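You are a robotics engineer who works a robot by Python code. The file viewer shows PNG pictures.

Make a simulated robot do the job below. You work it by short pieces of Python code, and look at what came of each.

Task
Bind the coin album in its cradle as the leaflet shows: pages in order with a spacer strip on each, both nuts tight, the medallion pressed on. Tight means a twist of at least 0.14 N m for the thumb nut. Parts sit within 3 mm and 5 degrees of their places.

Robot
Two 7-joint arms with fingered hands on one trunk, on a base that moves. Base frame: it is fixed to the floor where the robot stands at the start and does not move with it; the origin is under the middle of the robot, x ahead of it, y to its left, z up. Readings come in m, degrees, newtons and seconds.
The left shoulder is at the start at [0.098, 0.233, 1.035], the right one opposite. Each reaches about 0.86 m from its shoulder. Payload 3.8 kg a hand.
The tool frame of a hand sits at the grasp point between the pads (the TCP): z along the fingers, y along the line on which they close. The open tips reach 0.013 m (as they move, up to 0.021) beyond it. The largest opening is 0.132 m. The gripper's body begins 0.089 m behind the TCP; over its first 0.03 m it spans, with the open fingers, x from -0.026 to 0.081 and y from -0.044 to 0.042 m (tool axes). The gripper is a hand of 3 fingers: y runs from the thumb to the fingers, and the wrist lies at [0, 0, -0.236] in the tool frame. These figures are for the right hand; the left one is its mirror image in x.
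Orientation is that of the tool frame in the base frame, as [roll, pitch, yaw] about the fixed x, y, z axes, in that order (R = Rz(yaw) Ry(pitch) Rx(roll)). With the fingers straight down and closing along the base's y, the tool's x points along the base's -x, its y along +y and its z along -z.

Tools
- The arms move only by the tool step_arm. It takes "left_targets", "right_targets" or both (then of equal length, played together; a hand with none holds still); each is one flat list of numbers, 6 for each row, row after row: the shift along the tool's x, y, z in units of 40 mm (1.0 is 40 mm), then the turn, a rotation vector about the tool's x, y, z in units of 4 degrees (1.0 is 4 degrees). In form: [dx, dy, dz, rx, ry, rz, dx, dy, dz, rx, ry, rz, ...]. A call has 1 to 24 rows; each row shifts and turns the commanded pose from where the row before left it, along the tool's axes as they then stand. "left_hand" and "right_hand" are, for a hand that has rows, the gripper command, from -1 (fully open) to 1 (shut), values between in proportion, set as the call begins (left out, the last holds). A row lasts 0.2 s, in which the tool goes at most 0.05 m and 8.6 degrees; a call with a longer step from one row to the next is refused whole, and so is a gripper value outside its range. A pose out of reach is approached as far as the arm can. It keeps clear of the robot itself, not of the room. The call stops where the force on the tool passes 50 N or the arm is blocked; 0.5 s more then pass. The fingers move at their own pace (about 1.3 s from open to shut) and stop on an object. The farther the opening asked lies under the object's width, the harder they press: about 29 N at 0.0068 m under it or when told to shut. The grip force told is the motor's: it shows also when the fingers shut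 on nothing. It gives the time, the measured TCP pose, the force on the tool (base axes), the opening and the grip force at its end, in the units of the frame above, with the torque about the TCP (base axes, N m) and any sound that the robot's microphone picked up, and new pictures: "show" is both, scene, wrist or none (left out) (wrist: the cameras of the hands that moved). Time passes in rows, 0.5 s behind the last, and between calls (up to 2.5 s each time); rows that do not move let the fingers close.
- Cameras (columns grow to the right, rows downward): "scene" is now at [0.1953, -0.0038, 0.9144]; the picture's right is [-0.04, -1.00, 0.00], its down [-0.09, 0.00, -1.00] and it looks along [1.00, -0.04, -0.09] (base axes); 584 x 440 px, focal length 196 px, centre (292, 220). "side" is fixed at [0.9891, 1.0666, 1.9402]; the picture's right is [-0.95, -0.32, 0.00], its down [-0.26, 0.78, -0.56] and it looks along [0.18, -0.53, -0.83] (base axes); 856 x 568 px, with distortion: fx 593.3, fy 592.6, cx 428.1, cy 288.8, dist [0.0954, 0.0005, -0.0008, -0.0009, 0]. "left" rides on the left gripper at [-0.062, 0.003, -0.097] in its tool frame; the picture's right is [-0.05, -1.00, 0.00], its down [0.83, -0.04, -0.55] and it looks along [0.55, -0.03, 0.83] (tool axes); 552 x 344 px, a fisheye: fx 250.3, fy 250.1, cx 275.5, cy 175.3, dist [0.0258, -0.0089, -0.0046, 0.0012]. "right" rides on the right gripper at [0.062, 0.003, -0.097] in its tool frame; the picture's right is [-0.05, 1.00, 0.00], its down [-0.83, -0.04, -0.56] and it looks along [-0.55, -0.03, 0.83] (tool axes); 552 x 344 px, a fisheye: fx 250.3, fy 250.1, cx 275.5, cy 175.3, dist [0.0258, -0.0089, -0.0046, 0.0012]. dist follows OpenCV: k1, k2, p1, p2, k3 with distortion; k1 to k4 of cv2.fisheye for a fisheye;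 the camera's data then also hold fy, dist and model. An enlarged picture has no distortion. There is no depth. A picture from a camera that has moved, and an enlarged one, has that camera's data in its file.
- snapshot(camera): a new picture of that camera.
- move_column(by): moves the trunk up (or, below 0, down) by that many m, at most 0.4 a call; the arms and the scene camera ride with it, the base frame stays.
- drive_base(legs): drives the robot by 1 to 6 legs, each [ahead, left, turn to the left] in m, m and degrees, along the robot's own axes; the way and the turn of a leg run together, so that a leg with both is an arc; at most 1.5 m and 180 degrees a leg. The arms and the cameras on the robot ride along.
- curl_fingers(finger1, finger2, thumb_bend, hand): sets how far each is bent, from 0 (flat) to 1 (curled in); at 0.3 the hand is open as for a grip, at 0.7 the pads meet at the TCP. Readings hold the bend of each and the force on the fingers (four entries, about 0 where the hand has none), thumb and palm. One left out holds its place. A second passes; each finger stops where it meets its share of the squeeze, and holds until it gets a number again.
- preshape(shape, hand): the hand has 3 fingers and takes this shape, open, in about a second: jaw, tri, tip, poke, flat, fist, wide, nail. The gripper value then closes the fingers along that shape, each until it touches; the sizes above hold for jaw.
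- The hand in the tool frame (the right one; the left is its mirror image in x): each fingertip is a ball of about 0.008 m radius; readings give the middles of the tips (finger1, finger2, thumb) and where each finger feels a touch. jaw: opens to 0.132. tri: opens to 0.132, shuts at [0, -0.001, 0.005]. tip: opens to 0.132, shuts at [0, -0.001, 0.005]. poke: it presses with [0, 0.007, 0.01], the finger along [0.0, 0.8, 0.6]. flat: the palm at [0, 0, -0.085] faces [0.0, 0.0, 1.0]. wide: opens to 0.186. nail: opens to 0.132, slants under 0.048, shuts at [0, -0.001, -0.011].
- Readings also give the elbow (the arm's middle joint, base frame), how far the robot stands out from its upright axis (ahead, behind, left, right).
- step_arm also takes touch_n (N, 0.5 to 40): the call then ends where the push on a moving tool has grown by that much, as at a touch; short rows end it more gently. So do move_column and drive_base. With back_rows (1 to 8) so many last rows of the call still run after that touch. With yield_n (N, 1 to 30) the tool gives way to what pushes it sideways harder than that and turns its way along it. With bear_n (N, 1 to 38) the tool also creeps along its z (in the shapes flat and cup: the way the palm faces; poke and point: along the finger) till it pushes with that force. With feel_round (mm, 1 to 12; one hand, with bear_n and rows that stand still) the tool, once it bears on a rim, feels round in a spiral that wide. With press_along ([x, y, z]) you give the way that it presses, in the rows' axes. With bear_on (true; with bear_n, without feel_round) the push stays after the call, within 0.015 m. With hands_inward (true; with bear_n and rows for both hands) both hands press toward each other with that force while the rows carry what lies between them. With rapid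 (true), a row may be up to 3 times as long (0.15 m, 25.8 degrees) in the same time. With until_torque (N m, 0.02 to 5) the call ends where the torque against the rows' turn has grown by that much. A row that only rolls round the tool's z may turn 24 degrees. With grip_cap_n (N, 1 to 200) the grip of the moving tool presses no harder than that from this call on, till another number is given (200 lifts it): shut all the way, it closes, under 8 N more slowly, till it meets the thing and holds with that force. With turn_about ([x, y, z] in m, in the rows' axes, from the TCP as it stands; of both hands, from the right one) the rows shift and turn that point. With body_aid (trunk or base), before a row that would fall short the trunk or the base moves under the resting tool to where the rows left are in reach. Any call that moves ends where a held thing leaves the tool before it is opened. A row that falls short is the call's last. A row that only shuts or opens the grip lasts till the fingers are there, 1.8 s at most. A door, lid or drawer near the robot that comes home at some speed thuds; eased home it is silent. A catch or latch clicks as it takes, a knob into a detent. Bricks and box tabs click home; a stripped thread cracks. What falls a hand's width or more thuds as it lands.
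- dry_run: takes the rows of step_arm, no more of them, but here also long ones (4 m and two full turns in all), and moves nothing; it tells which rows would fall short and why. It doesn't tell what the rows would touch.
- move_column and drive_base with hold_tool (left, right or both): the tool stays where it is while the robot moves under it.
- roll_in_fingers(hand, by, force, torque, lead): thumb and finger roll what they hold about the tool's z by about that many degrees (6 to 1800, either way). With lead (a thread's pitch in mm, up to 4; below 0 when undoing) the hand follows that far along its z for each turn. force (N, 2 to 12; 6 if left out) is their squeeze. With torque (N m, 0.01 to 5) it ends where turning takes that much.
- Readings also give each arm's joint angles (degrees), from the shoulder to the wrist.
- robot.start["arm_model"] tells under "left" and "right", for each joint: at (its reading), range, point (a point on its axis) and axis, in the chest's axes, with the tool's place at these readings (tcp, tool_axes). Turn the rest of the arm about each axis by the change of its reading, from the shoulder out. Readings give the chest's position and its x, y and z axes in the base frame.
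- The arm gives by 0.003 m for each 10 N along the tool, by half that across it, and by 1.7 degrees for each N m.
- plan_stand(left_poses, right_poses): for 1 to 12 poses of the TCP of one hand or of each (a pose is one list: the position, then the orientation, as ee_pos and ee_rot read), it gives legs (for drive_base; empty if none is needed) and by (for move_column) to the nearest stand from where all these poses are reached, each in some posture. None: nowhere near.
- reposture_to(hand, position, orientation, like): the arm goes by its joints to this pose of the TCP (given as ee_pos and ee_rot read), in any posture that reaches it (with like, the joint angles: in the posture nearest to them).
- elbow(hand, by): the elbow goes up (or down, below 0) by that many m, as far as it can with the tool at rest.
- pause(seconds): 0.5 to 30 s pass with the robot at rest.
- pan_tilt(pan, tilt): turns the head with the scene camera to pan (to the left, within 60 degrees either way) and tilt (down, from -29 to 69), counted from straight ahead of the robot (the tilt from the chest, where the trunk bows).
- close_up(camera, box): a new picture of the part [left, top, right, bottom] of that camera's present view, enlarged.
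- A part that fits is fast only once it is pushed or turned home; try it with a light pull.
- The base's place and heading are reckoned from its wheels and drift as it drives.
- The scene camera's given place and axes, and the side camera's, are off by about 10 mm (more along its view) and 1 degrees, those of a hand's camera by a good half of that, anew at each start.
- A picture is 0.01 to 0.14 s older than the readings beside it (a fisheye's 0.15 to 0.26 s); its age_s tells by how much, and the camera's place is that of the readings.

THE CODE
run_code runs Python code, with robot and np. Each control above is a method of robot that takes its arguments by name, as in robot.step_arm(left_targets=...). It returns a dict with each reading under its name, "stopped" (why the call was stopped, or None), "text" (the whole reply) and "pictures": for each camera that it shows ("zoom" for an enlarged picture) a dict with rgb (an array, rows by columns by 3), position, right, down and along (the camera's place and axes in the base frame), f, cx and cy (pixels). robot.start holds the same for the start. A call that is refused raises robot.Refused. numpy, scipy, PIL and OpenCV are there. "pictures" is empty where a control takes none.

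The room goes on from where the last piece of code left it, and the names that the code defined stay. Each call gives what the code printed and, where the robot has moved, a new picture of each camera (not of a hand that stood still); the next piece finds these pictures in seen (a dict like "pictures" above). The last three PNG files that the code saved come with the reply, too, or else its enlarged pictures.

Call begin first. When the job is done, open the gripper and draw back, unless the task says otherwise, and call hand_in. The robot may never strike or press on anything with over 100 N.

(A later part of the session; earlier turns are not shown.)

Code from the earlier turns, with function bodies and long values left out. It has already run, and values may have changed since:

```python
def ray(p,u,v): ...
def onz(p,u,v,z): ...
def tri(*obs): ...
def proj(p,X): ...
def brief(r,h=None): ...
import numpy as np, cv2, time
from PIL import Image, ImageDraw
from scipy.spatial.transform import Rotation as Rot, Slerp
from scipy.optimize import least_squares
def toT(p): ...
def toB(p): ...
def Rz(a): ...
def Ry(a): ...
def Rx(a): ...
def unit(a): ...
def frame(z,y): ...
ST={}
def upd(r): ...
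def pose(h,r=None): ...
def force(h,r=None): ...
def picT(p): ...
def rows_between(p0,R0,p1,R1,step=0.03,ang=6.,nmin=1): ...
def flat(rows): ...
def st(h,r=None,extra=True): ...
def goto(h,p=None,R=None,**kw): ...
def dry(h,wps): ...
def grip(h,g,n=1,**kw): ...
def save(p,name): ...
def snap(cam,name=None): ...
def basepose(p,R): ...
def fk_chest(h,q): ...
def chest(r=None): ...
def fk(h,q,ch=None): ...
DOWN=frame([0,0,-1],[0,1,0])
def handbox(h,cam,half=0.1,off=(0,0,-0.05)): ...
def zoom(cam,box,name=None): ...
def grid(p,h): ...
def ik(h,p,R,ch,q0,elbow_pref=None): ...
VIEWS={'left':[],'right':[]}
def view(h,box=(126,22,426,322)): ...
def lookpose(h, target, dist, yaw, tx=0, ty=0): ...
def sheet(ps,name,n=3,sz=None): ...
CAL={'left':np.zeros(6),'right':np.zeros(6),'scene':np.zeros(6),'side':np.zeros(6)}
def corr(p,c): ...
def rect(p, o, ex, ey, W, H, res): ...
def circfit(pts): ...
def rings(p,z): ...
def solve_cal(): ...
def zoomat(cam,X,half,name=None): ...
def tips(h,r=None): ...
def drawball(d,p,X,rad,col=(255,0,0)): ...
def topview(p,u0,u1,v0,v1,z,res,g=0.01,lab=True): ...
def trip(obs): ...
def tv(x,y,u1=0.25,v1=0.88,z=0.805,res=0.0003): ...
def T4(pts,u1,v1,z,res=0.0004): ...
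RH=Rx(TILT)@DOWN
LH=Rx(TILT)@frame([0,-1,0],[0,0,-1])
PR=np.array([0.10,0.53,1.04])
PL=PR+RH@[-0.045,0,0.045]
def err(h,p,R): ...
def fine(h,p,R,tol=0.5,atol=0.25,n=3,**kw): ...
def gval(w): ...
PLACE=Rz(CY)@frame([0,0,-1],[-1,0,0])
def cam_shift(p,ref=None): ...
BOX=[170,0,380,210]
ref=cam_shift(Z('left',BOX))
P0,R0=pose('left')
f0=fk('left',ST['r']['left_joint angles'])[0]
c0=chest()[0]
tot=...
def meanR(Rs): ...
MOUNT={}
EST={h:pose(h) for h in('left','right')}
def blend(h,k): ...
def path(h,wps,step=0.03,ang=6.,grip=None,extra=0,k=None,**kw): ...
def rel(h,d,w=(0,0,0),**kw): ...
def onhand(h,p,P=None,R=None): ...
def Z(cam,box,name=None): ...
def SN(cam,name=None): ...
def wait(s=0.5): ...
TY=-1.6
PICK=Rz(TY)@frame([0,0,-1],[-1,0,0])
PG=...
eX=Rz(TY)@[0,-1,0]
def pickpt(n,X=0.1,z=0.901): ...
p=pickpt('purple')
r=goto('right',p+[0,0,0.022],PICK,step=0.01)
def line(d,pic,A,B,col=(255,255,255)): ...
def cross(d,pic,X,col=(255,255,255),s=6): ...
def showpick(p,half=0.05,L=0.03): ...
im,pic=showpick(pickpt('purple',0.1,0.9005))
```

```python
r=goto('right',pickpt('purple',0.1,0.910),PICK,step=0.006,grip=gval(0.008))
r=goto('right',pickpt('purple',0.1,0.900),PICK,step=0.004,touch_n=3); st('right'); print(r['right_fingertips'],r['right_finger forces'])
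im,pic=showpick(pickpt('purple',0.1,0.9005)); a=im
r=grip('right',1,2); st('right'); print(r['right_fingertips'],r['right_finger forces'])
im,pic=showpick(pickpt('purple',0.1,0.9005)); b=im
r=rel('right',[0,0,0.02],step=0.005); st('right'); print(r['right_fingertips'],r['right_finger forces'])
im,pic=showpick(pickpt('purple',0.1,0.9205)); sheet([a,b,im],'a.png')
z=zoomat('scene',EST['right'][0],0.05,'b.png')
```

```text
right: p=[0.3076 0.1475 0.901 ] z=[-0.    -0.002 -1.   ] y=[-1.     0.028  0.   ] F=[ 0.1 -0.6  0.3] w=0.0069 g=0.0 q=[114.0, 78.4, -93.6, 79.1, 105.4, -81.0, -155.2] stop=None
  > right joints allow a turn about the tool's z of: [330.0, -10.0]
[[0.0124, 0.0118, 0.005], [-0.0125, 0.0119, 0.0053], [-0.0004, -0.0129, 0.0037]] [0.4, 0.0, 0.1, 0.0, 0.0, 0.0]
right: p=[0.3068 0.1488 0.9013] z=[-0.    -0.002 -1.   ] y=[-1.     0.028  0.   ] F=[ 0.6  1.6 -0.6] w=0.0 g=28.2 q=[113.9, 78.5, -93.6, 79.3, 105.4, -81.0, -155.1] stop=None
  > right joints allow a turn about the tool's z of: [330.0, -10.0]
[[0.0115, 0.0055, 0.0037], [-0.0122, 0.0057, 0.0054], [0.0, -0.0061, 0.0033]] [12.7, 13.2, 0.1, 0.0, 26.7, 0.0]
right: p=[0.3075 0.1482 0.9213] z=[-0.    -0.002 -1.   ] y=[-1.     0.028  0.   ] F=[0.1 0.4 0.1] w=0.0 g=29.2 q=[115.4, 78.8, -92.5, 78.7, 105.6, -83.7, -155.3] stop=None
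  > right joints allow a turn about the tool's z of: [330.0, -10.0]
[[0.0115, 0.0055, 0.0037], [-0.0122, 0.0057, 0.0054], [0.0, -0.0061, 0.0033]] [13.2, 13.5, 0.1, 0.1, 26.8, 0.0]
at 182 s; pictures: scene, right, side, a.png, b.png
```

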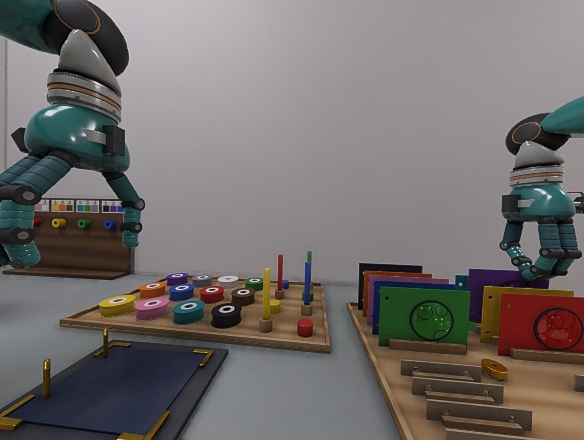

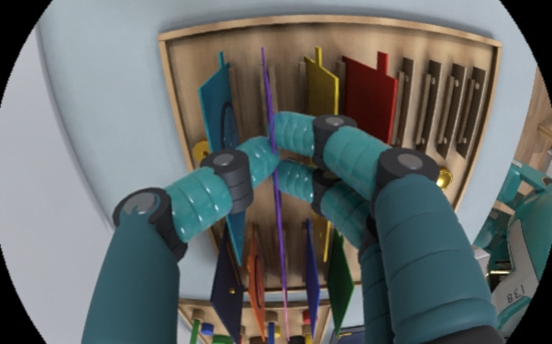

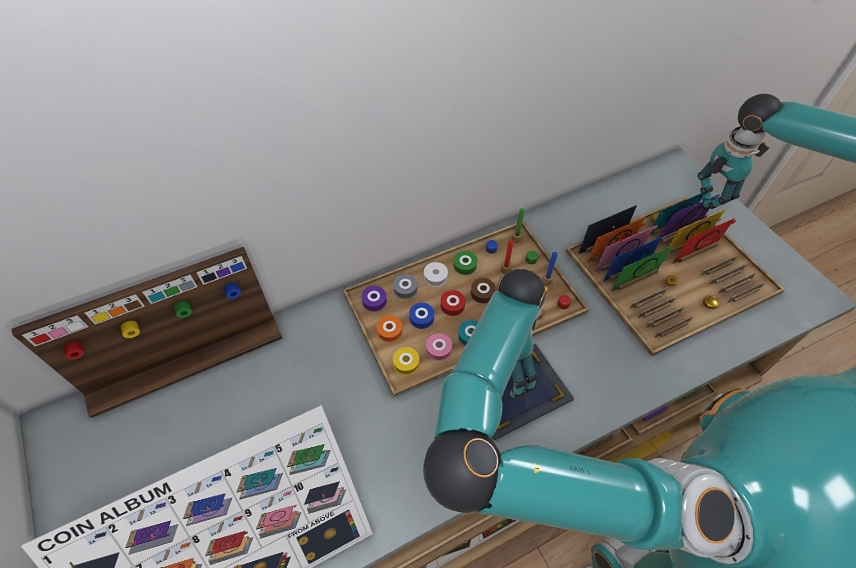

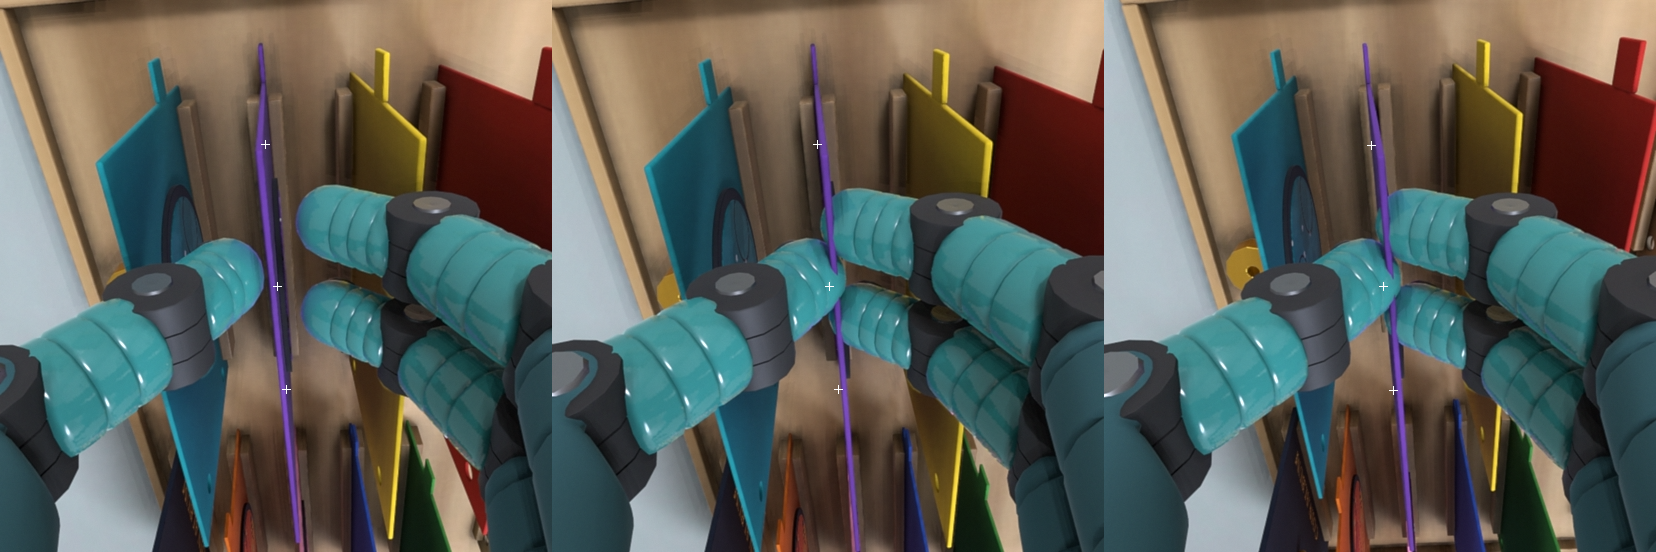

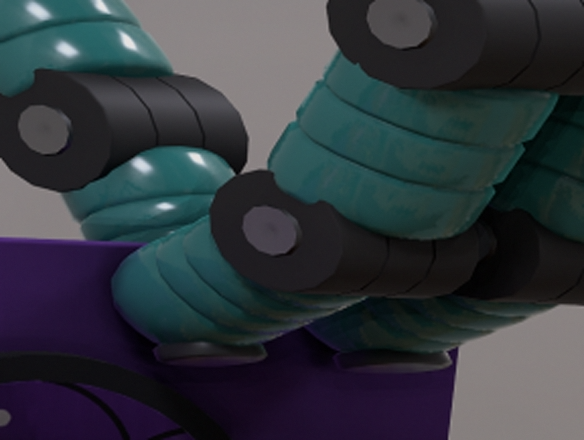

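```python
r=goto('right',pickpt('purple',0.1,1.018),PICK,step=0.015,grip=1,grip_cap_n=14); st('right'); print(r['right_fingertips'],r['right_finger forces'])
r=path('right',[([0.2,0.25,1.04],Rz(70)@DOWN),([0.13,0.40,1.04],Rz(20)@DOWN),(PR,RH)],step=0.02,ang=5); st('right'); print(r['right_fingertips'],r['right_finger forces'])
r=path('left',[([0.145,0.74,1.04],Rz(45)@DOWN@Rx(-25)),(PL-0.07*LH[:,2],LH)],grip=-1); st('left')
z=zoomat('scene',[0.12,0.57,1.03],0.10,'a.png')
z=Z('left',[104,0,448,344],'b.png')
```

```text
right: p=[0.3072 0.1495 1.019 ] z=[-0.    -0.002 -1.   ] y=[-1.     0.028  0.   ] F=[ 0.8 -0.5  0.2] w=0.0 g=14.3 q=[124.2, 78.2, -89.5, 72.9, 107.1, -96.2, -157.3] stop=None
  > right joints allow a turn about the tool's z of: [330.0, -10.0]
[[0.0118, 0.0056, 0.0048], [-0.0122, 0.0057, 0.0054], [0.0003, -0.0073, 0.0047]] [7.2, 7.3, 0.0, 0.1, 14.6, 0.1]
right: p=[0.0981 0.53   1.0392] z=[ 0.001  0.495 -0.869] y=[0.002 0.869 0.495] F=[-0.1  0.9 -0.1] w=0.0 g=14.1 q=[137.7, 68.9, -87.6, 126.5, 121.3, -52.9, -7.7] stop=None
  > right joints allow a turn about the tool's z of: [200.0, -170.0]
[[0.0118, 0.0056, 0.0048], [-0.0122, 0.0057, 0.0054], [0.0003, -0.0073, 0.0047]] [6.5, 6.3, 0.1, 0.0, 13.0, 0.0]
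left: p=[0.1462 0.6124 1.0364] z=[-0.002 -0.865 -0.502] y=[ 0.003  0.502 -0.865] F=[0.6 0.2 0.1] w=0.1316 g=0.0 q=[114.5, 93.6, -87.1, 125.3, -25.6, 38.3, -64.8] stop=None
  > left joints allow a turn about the tool's z of: [150.0, -270.0]
at 196 s; pictures: scene, right, left, side, a.png, b.png
```

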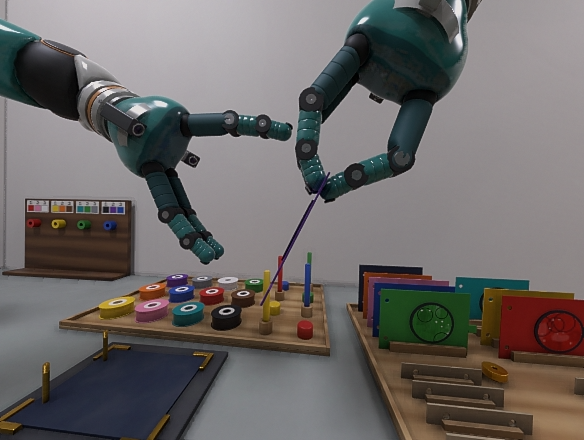

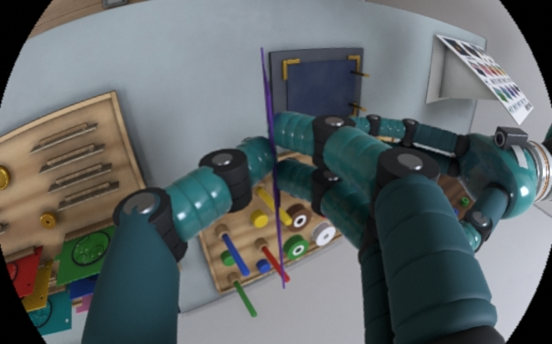

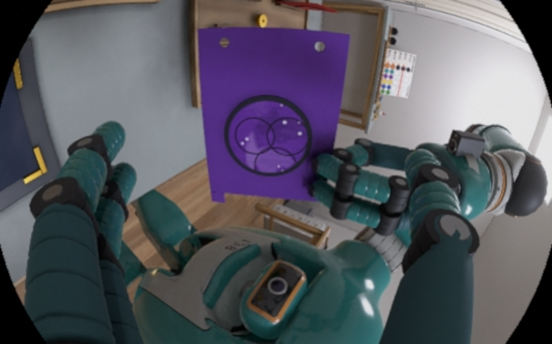

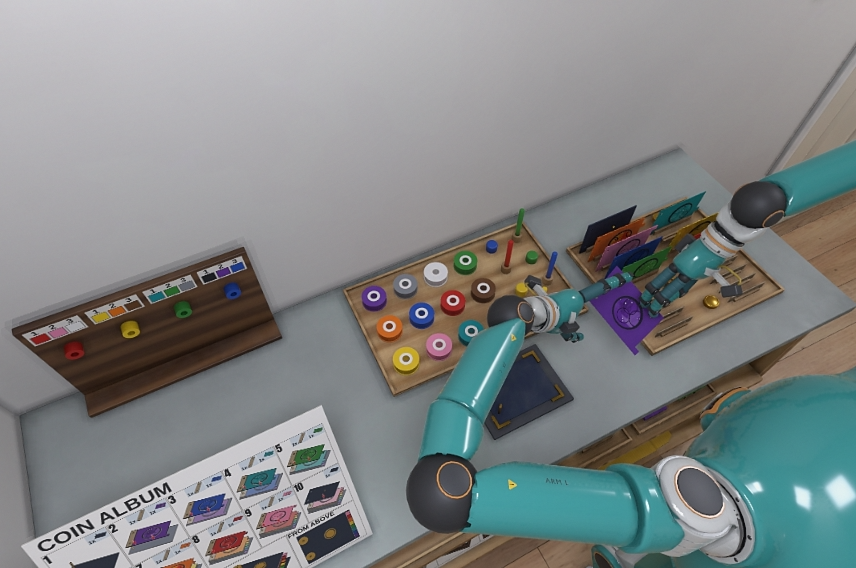

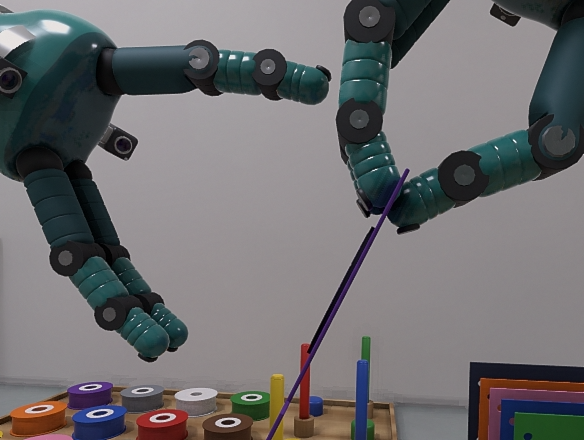

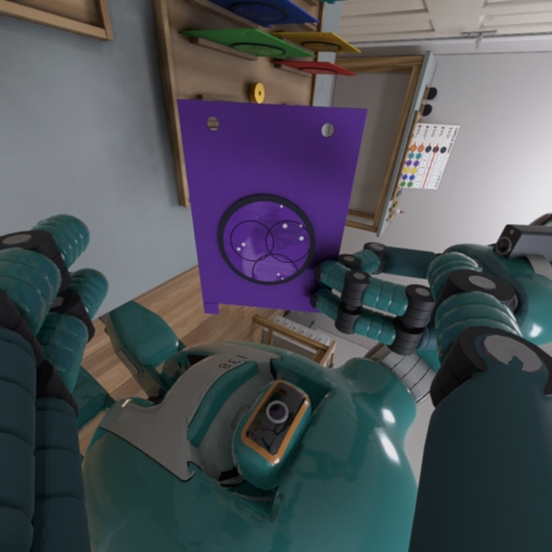

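```python
# plate frame: origin on the hole-side edge, mid height, on the face; X towards the tab, Y up the page, N out of the face
P,R=EST['right']; print(EST['right'][0],EST['left'][0])
G=np.stack([R[:,0],-R[:,2],R[:,1]],1); print(np.linalg.det(G))
o=P+R@[-0.1,0.0,0.048]
def plateview(p,o,G,x0=-0.02,x1=0.15,h=0.065,res=0.0002,g=0.01):
    W=int(round((x1-x0)/res));H=int(round(2*h/res)); im=Image.fromarray(rect(p,o+G@[x0,h,0],G[:,0],-G[:,1],W,H,res)); d=ImageDraw.Draw(im)
    if g:
        for x in np.arange(np.ceil(x0/g-1e-6)*g,x1,g): d.line([(x-x0)/res,0,(x-x0)/res,8],fill=(255,255,0)); d.text(((x-x0)/res,10),f'{x*1000:.0f}',fill=(255,255,0))
        for y in np.arange(np.ceil(-h/g)*g,h,g): d.line([0,(h-y)/res,8,(h-y)/res],fill=(255,255,0)); d.text((10,(h-y)/res-5),f'{y*1000:.0f}',fill=(255,255,0))
    return im
zl=Z('left',[165,5,385,225]); plateview(zl,o,G).save('a.png')
zr=Z('right',[140,30,410,300]); im=Image.fromarray(zr['rgb']); d=ImageDraw.Draw(im)
for c in[(0,0.048),(0,-0.048),(0.13,0.048),(0.14,-0.048)]: cross(d,zr,o+G@[*c,0],s=4)
im.resize((1104,1104),Image.BICUBIC).save('b.png')
```

```text
[0.0993 0.53   1.0397] [0.1455 0.6128 1.0362]
1.0000000000000002
at 196 s; pictures: a.png, b.png
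```

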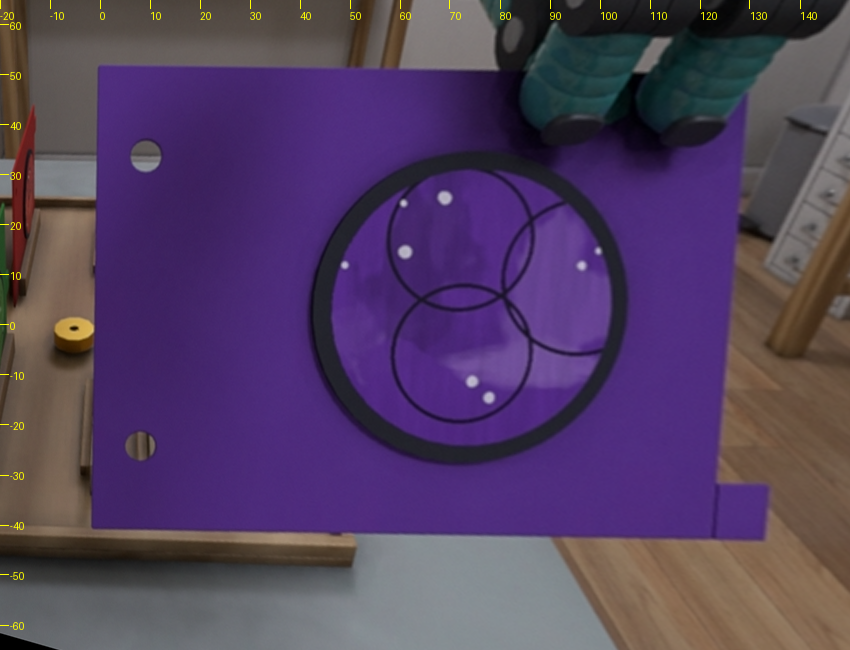

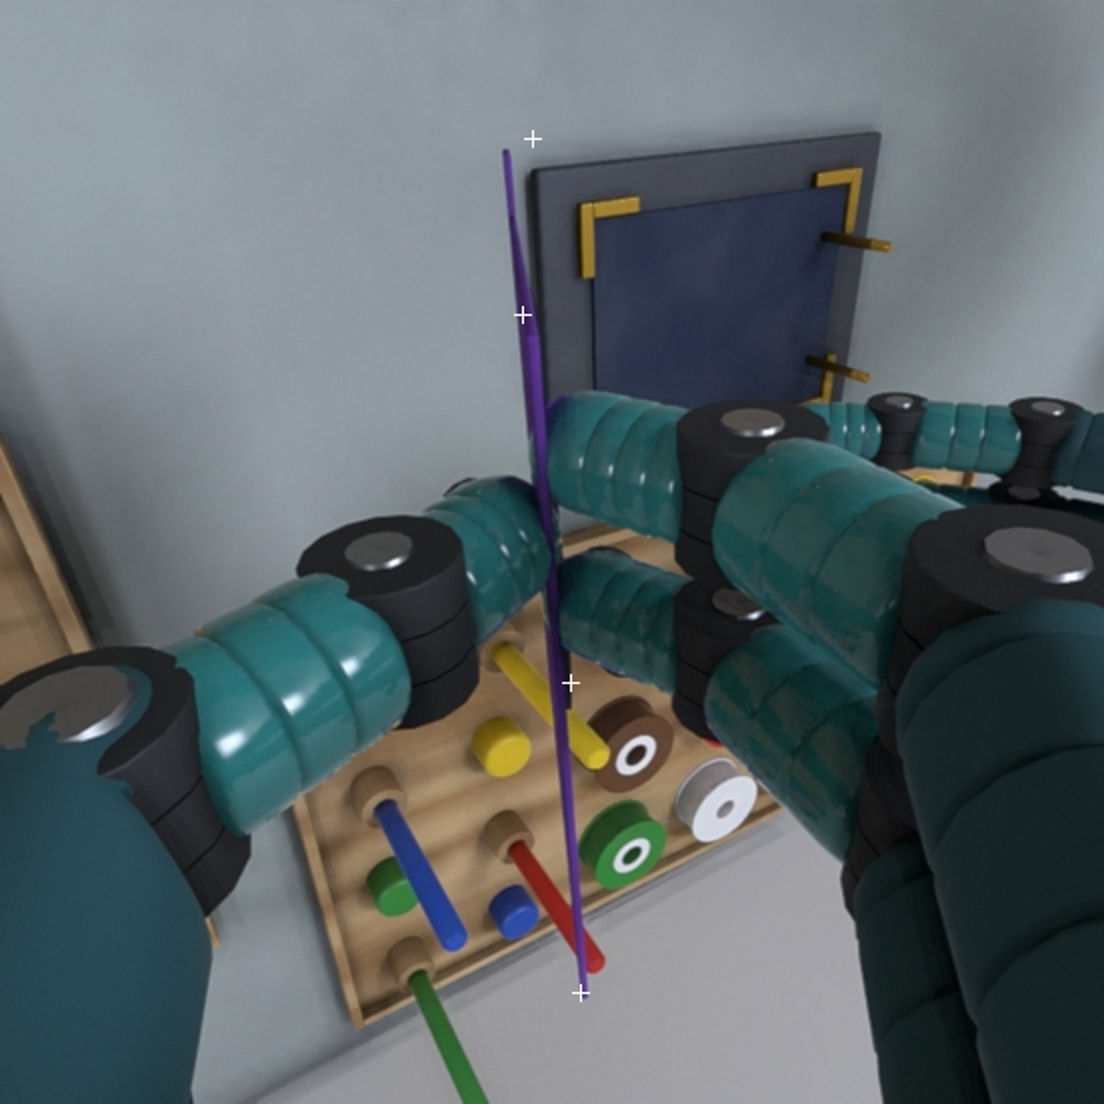

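```python
from scipy.ndimage import map_coordinates, gaussian_filter1d
MODEL={'page':dict(W=0.130,H=0.096,hx=0.010,hr=0.0032,t=0.0016),'strip':dict(W=0.020,H=0.096,hx=0.010,hr=0.0032,t=0.002),'cover':dict(W=0.136,H=0.106,hx=0.012,hr=0.0032,t=0.003)}
def rays(p,uv):
    uv=np.asarray(uv,float); x=(uv[:,0]-p['cx'])/p['f']; y=(uv[:,1]-p['cy'])/p['f']
    return x[:,None]*p['right']+y[:,None]*p['down']+p['along']
def samp(p,X):
    sh=X.shape[:-1]; uv=proj(p,X.reshape(-1,3)); im=p['rgb'].astype(np.float32)
    c=np.stack([map_coordinates(im[...,k],[uv[:,1],uv[:,0]],order=1,cval=np.nan) for k in range(3)],-1)
    return c.reshape(*sh,3),uv.reshape(*sh,2)
def model_pts(m,segs,holes):
    L=[]  # (x,y,nx,ny,kind)
    for kind,a,b in segs:
        for s in np.arange(a,b,0.002):
            L.append({'l':(0,s,-1,0,0),'r':(m['W'],s,1,0,1),'t':(s,m['H']/2,0,1,2),'b':(s,-m['H']/2,0,-1,3)}[kind])
    if holes:
        for j,sy in enumerate((0.03,-0.03)):
            for a in np.linspace(0,2*np.pi,24,endpoint=False): L.append((m['hx']+m['hr']*np.cos(a),sy+m['hr']*np.sin(a),-np.cos(a),-np.sin(a),4+j))
    return np.array(L)
def find_edges(p,o,G,m,L,rng,thr=14):
    s=np.arange(-rng,rng,0.0001); cam=G.T@(p['position']-o)
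    X=np.zeros((len(L),len(s),3)); X[...,0]=L[:,0,None]+L[:,2,None]*s; X[...,1]=L[:,1,None]+L[:,3,None]*s
    wall=((cam[0]-L[:,0])*L[:,2]+(cam[1]-L[:,1])*L[:,3])>0
    dep=np.where(wall,-m['t'],0.); X[...,2]=dep[:,None]
    c,uv=samp(p,X@G.T+o); out=[]
    for i in range(len(L)):
        if np.isnan(c[i]).any(): continue
        ci=gaussian_filter1d(c[i],1.5,axis=0); g=np.linalg.norm(np.gradient(ci,axis=0),axis=1)
        if rng>0.0016:
            dd=np.linalg.norm(ci-ci[:5].mean(0),axis=1); k=np.argmax(dd>thr*1.6)
            if k==0: continue
            a,b=max(k-4,1),min(k+8,len(s)-1)
        else: a,b=1,len(s)-1
        k=a+np.argmax(g[a:b])
        if g[k]<1.2 or k<=1 or k>=len(s)-2: continue
        lo,hi=max(k-3,0),min(k+4,len(s)); w=g[lo:hi]**2; kk=(w*np.arange(lo,hi)).sum()/w.sum()
        out.append((i,np.interp(kk,np.arange(len(s)),uv[i,:,0]),np.interp(kk,np.arange(len(s)),uv[i,:,1]),dep[i]))
    return np.array(out)
def fit_plate(p,o,G,m,segs,rngs=(0.009,0.005,0.002,0.001,0.001),prior=(0.01,0.01,0.01,10,10,10),free=(),verbose=True):
    o0,G0=o.copy(),G.copy(); m=dict(m); x=np.r_[np.zeros(6),[m[k] for k in free]]; pr=np.r_[prior[:3],np.radians(prior[3:])]
    def un(x): return o0+G0@x[:3],G0@Rot.from_rotvec(x[3:6]).as_matrix(),{**m,**dict(zip(free,x[6:]))}
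    for rng in rngs:
        o,G,mm=un(x); L=model_pts(mm,segs,rng<0.003); E=find_edges(p,o,G,mm,L,rng); idx=E[:,0].astype(int); D=rays(p,E[:,1:3]); kind=L[idx,4].astype(int)
        def res(x):
            o,G,mm=un(x); c=G.T@(p['position']-o); d=D@G; q=c+d*((E[:,3]-c[2])/d[:,2])[:,None]
            e=np.choose(kind,[-q[:,0],q[:,0]-mm['W'],q[:,1]-mm['H']/2,-q[:,1]-mm['H']/2,np.hypot(q[:,0]-mm['hx'],q[:,1]-0.03)-mm['hr'],np.hypot(q[:,0]-mm['hx'],q[:,1]+0.03)-mm['hr']])
            return np.r_[e/0.00015,x[:6]/pr,(x[6:]-[m[k] for k in free])/0.003]
        s=least_squares(res,x,loss='cauchy',f_scale=max(1.,rng/0.002),x_scale=0.001); x=s.x
    e=res(x)[:len(E)]*0.15; o,G,mm=un(x); inl=np.abs(e)<0.3
    if verbose: print('fit: inliers',[int((inl&(kind==k)).sum()) for k in range(6)],'of',len(L),'rms %.3f'%np.sqrt((e[inl]**2).mean()),'d',np.round(x[:3]*1000,1),np.round(np.degrees(x[3:6]),1),{k:round(mm[k]*1000,2) for k in free})
    return o,G,dict(m=mm,uv=E[:,1:3],inl=inl,kind=kind)
def drawfit(p,o,G,m,info=None,scale=1):
    im=Image.fromarray(p['rgb']); im=im.resize((int(im.width*scale),int(im.height*scale)),Image.BICUBIC); d=ImageDraw.Draw(im); sc=lambda uv:(uv+0.5)*scale-0.5
    c=np.array([[0,1,0],[1,1,0],[1,-1,0],[0,-1,0],[0,1,0]])*[m['W'],m['H']/2,0]
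    d.line([tuple(x) for x in sc(proj(p,c@G.T+o))],fill=(255,255,255))
    t=np.linspace(0,2*np.pi,30)
    for sy in(0.03,-0.03): d.line([tuple(x) for x in sc(proj(p,np.c_[m['hx']+m['hr']*np.cos(t),sy+m['hr']*np.sin(t),0*t]@G.T+o))],fill=(255,255,255))
    if info:
        for (x,y),k in zip(sc(info['uv']),info['inl']): d.ellipse([x-1,y-1,x+1,y+1],fill=(0,255,0) if k else (255,0,0))
    return im
SEG={'page':[('l',-0.044,0.045),('t',0.004,0.072),('b',0.004,0.125),('r',-0.045,0.025)]}
G1=G@Rx(3.3); o1=P+R@[-0.1,0.0015,0.0]-0.046*G1[:,1]
o2,G2,info=fit_plate(zl,o1,G1,MODEL['page'],SEG['page'],free=('W','H','hx','hr'))
drawfit(zl,o2,G2,info['m'],info,1.7).save('a.png')
print('pinch in plate frame',G2.T@(P+R@[0,0,0.005]-o2))
drawfit(zr,o2,G2,info['m'],None,1.7).save('b.png')
```

```text
Traceback (most recent call last):
  File "code32", line 63, in <module>
    o2,G2,info=fit_plate(zl,o1,G1,MODEL['page'],SEG['page'],free=('W','H','hx','hr'))
               ~~~~~~~~~^^^^^^^^^^^^^^^^^^^^^^^^^^^^^^^^^^^^^^^^^^^^^^^^^^^^^^^^^^^^^
  File "code32", line 43, in fit_plate
    o,G,mm=un(x); L=model_pts(mm,segs,rng<0.003); E=find_edges(p,o,G,mm,L,rng); idx=E[:,0].astype(int); D=rays(p,E[:,1:3]); kind=L[idx,4].astype(int)
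                                                                                    ~^^^^^
IndexError: too many indices for array: array is 1-dimensional, but 2 were indexed
at 196 s; pictures: none, as the robot has not moved
```

```python
L=model_pts(MODEL['page'],SEG['page'],False); print(L[:2],L.shape)
for rng in(0.009,0.005,0.002):
    E=find_edges(zl,o1,G1,MODEL['page'],L,rng); print(rng,E.shape)
o2,G2,info=fit_plate(zl,o1,G1,MODEL['page'],SEG['page'],rngs=(0.009,))
drawfit(zl,o2,G2,info['m'],info,1.7).save('a.png')
```

```text
[[ 0.    -0.044 -1.     0.     0.   ]
 [ 0.    -0.042 -1.     0.     0.   ]] (175, 5)
0.009 (174, 4)
0.005 (170, 4)
0.002 (125, 4)
fit: inliers [34, 33, 34, 60, 0, 0] of 175 rms 0.080 d [-1.2  2.1 -3.6] [ 1.7 -0.6 -0.8] {}
at 196 s; pictures: a.png
```

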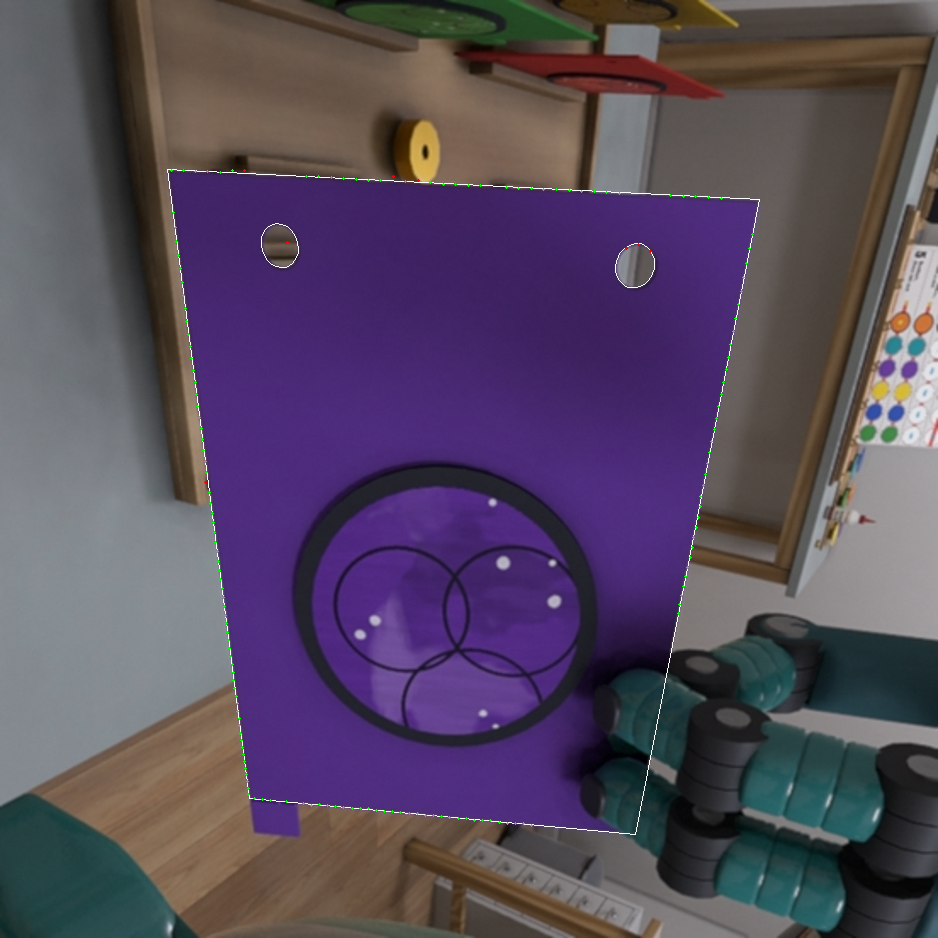

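```python
o3,G3,info=fit_plate(zl,o2,G2,MODEL['page'],SEG['page'],rngs=(0.001,0.001),free=('W','H','hx','hr'))
o2,G2,info=fit_plate(zl,o1,G1,MODEL['page'],SEG['page'])
print('pinch in plate frame',G2.T@(P+R@[0,0,0.005]-o2),G3.T@(P+R@[0,0,0.005]-o3))
drawfit(zr,o2,G2,info['m'],None,1.7).save('b.png')
```

```text
fit: inliers [42, 35, 34, 60, 24, 22] of 223 rms 0.070 d [0.  0.1 0.8] [ 0.1  0.1 -0. ] {'W': np.float64(129.48), 'H': np.float64(95.56), 'hx': np.float64(9.96), 'hr': np.float64(3.17)}
fit: inliers [42, 35, 34, 60, 24, 22] of 223 rms 0.082 d [-1.1  2.1 -3.5] [ 1.8 -0.5 -0.8] {}
pinch in plate frame [0.1006 0.0403 0.0002] [ 0.1006  0.0402 -0.0006]
at 196 s; pictures: b.png
```

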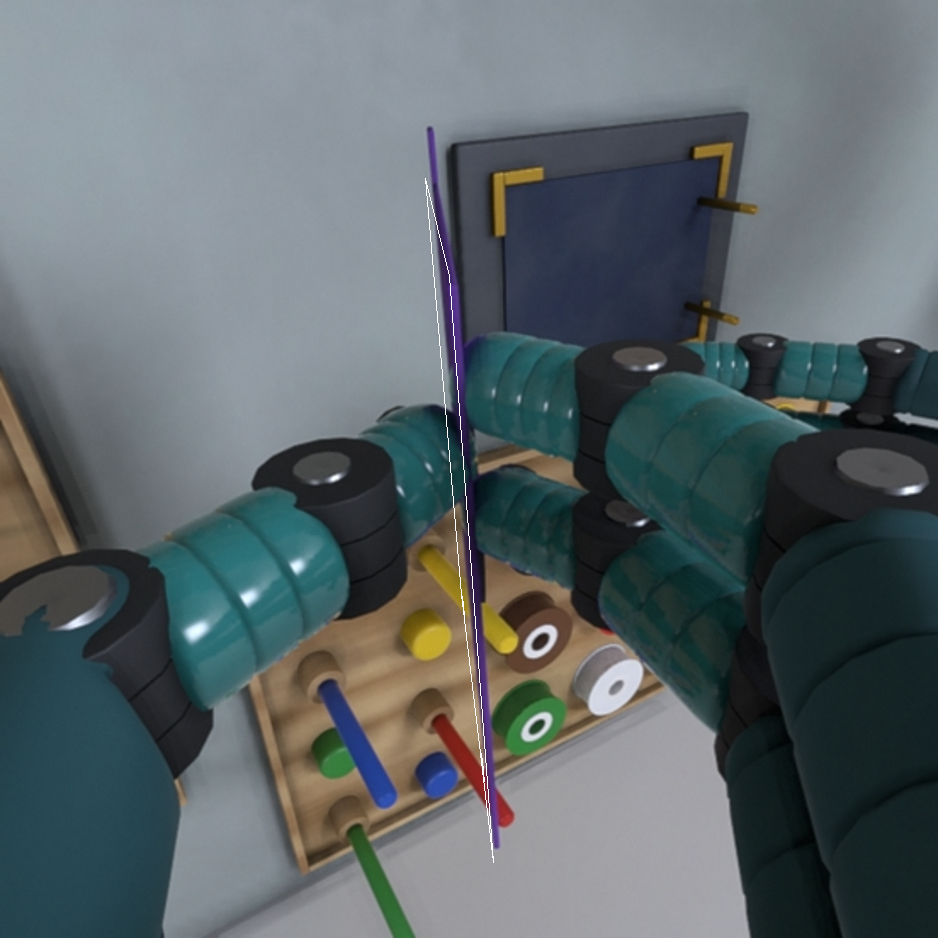

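```python
MODEL['page'].update(W=0.1297,H=0.0957,hr=0.0032)
def grasp_from(o,G,X,zt=0.003,t=0.0016,yc=-0.0006):
    R=np.stack([G[:,0],-G[:,1],-G[:,2]],1); c=o+G@[X,0,-t/2]
    return c-R@[0,yc,zt],R
pl,Rl=grasp_from(o2,G2,0.055); print(pl,Rl)
r=goto('left',pl-0.025*Rl[:,2],Rl,step=0.015,grip=gval(0.12)); st('left')
zl=Z('left',[135,0,425,290]); o2,G2,info=fit_plate(zl,o2,G2,MODEL['page'],SEG['page'],rngs=(0.004,0.002,0.001,0.001))
pl,Rl=grasp_from(o2,G2,0.055)
r=goto('left',pl,Rl,step=0.008); st('left')
zl=Z('left',[110,0,450,340]); o2,G2,info=fit_plate(zl,o2,G2,MODEL['page'],[('l',-0.044,0.045),('t',0.004,0.04),('b',0.004,0.03),('r',-0.045,0.025)],rngs=(0.002,0.001,0.001))
drawfit(zl,o2,G2,info['m'],info,1.5).save('a.png')
def intool(h,o,G):
    P,R=EST[h]; return R.T@(o-P),R.T@G
print(intool('left',o2,G2)); print(r['left_fingertips'])
z=zoomat('scene',[0.13,0.56,1.01],0.07,'b.png')
```

```text
[0.1455 0.5508 0.9995] [[-0.9999  0.0139 -0.0101]
 [ 0.015   0.4193 -0.9077]
 [-0.0084 -0.9077 -0.4195]]
left: p=[0.1433 0.5742 1.0093] z=[-0.004 -0.907 -0.421] y=[ 0.017  0.421 -0.907] F=[ 0.  -0.6  0.7] w=0.1152 g=0.1 q=[107.2, 87.4, -85.3, 126.7, -22.5, 28.7, -72.0] stop=None
  > left joints allow a turn about the tool's z of: [140.0, -300.0]
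fit: inliers [43, 27, 31, 61, 24, 20] of 223 rms 0.091 d [-1.3 -1.6  0.3] [-0.8  0.1  0.4] {}
left: p=[0.1474 0.5516 0.9993] z=[-0.008 -0.903 -0.429] y=[ 0.008  0.429 -0.903] F=[-0.1  0.4  0.5] w=0.1198 g=0.1 q=[108.9, 82.8, -88.4, 125.8, -24.0, 25.1, -70.5] stop=None
  > left joints allow a turn about the tool's z of: [140.0, -300.0]
fit: inliers [45, 20, 18, 13, 17, 22] of 159 rms 0.117 d [ 1.  -0.6 -0.2] [-0.6  0.3  0.1] {}
(array([-0.0539,  0.0001,  0.0025]), array([[ 1.    , -0.0012,  0.0054],
       [-0.0012, -0.9999, -0.0102],
       [ 0.0054,  0.0102, -0.9999]]))
[[-0.013, 0.0681, 0.0052], [0.0121, 0.0683, 0.0049], [0.0002, -0.069, 0.0038]]
at 198 s; pictures: scene, left, side, a.png, b.png
```

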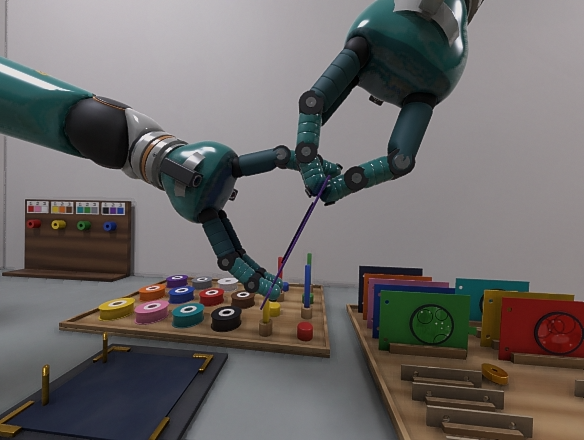

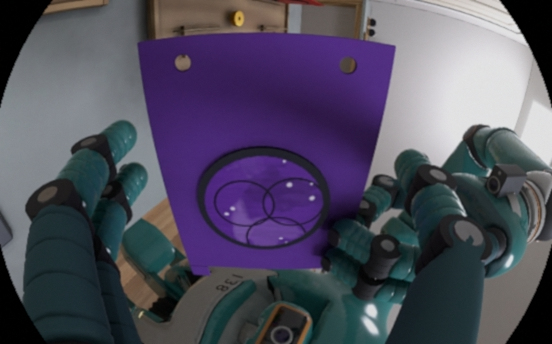

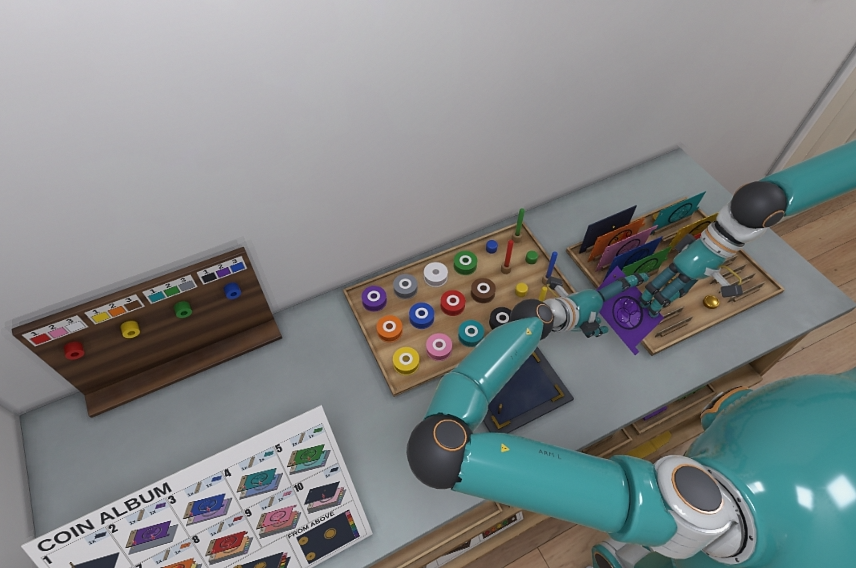

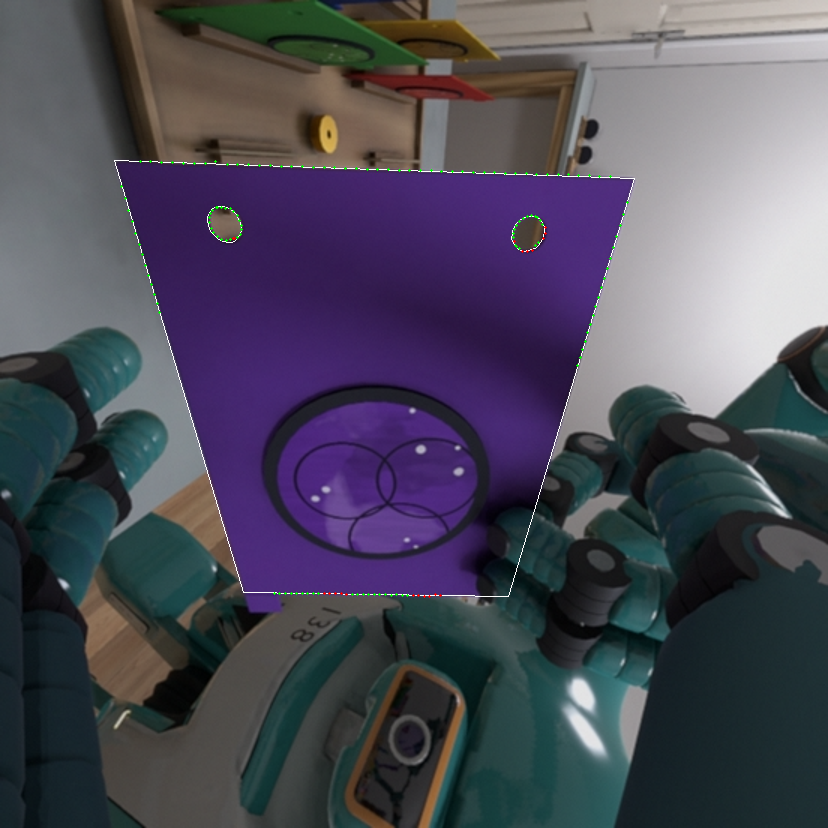

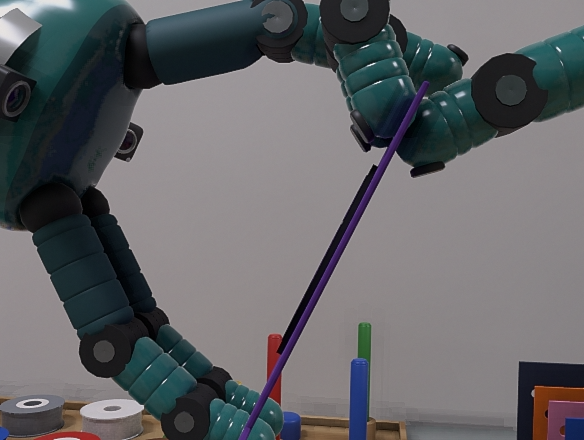

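```python
def touch(h,r=None):
    r=r or ST['r']; print(h,'w',r[h+'_width'],'tips',r[h+'_fingertips'],'ff',r[h+'_finger forces'],'F',np.round(force(h,r),1),'stop',r['stopped'])
r=rel('left',EST['left'][1]@[0,0.0005,0],grip=gval(0.103),extra=2); touch('left')
r=grip('left',1,3,grip_cap_n=7); touch('left'); touch('right')
r=grip('left',1,2,grip_cap_n=12); touch('left'); touch('right')
SEGH=[('l',-0.044,0.045),('t',0.004,0.04),('b',0.004,0.028),('r',-0.045,0.025)]
zl=Z('left',[110,0,450,340]); o2,G2,info=fit_plate(zl,o2,G2,MODEL['page'],SEGH,rngs=(0.002,0.001,0.001)); print(intool('left',o2,G2))
drawfit(zl,o2,G2,info['m'],info,1.5).save('a.png')
r=upd(robot.pan_tilt(pan=5,tilt=5)); z=zoomat('scene',[0.13,0.555,0.99],0.075,'b.png')
```

```text
left w 0.1017 tips [[-0.012, 0.0594, 0.005], [0.0115, 0.0588, 0.005], [0.0001, -0.0605, 0.0043]] ff [0.1, 0.0, 0.0, 0.1, 0.1, 0.0] F [ 0.1 -1.   0.1] stop None
left w 0.0799 tips [[-0.0125, 0.0457, 0.0052], [0.0125, 0.0461, 0.0052], [-0.0004, -0.0519, 0.0039]] ff [2.4, 2.1, 0.0, 0.0, 6.1, 0.1] F [-0.1 -0.8  0.7] stop None
right w 0.0 tips [[0.0118, 0.0056, 0.0048], [-0.0122, 0.0057, 0.0054], [0.0003, -0.0073, 0.0047]] ff [6.1, 6.4, 0.0, 0.1, 12.2, 0.0] F [ 1.2  1.2 -1. ] stop None
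left w 0.0754 tips [[-0.0123, 0.0452, 0.0045], [0.0119, 0.0445, 0.0047], [-0.0004, -0.0509, 0.0038]] ff [6.5, 6.1, 0.0, 0.1, 14.7, 0.0] F [-0.6 -1.2  1.6] stop None
right w 0.0 tips [[0.0118, 0.0056, 0.0048], [-0.0122, 0.0057, 0.0054], [0.0003, -0.0073, 0.0047]] ff [6.4, 5.9, 0.0, 0.1, 12.5, 0.0] F [ 0.3  0.4 -1.7] stop None
fit: inliers [45, 8, 0, 0, 20, 4] of 158 rms 0.091 d [ 1.1 -2.7  5.2] [-0.2 -3.9  1.7] {}
(array([-0.0527,  0.0022, -0.0027]), array([[ 0.9976, -0.0304, -0.0628],
       [-0.0313, -0.9994, -0.0137],
       [-0.0624,  0.0157, -0.9979]]))
at 203 s; pictures: scene, left, side, a.png, b.png
```

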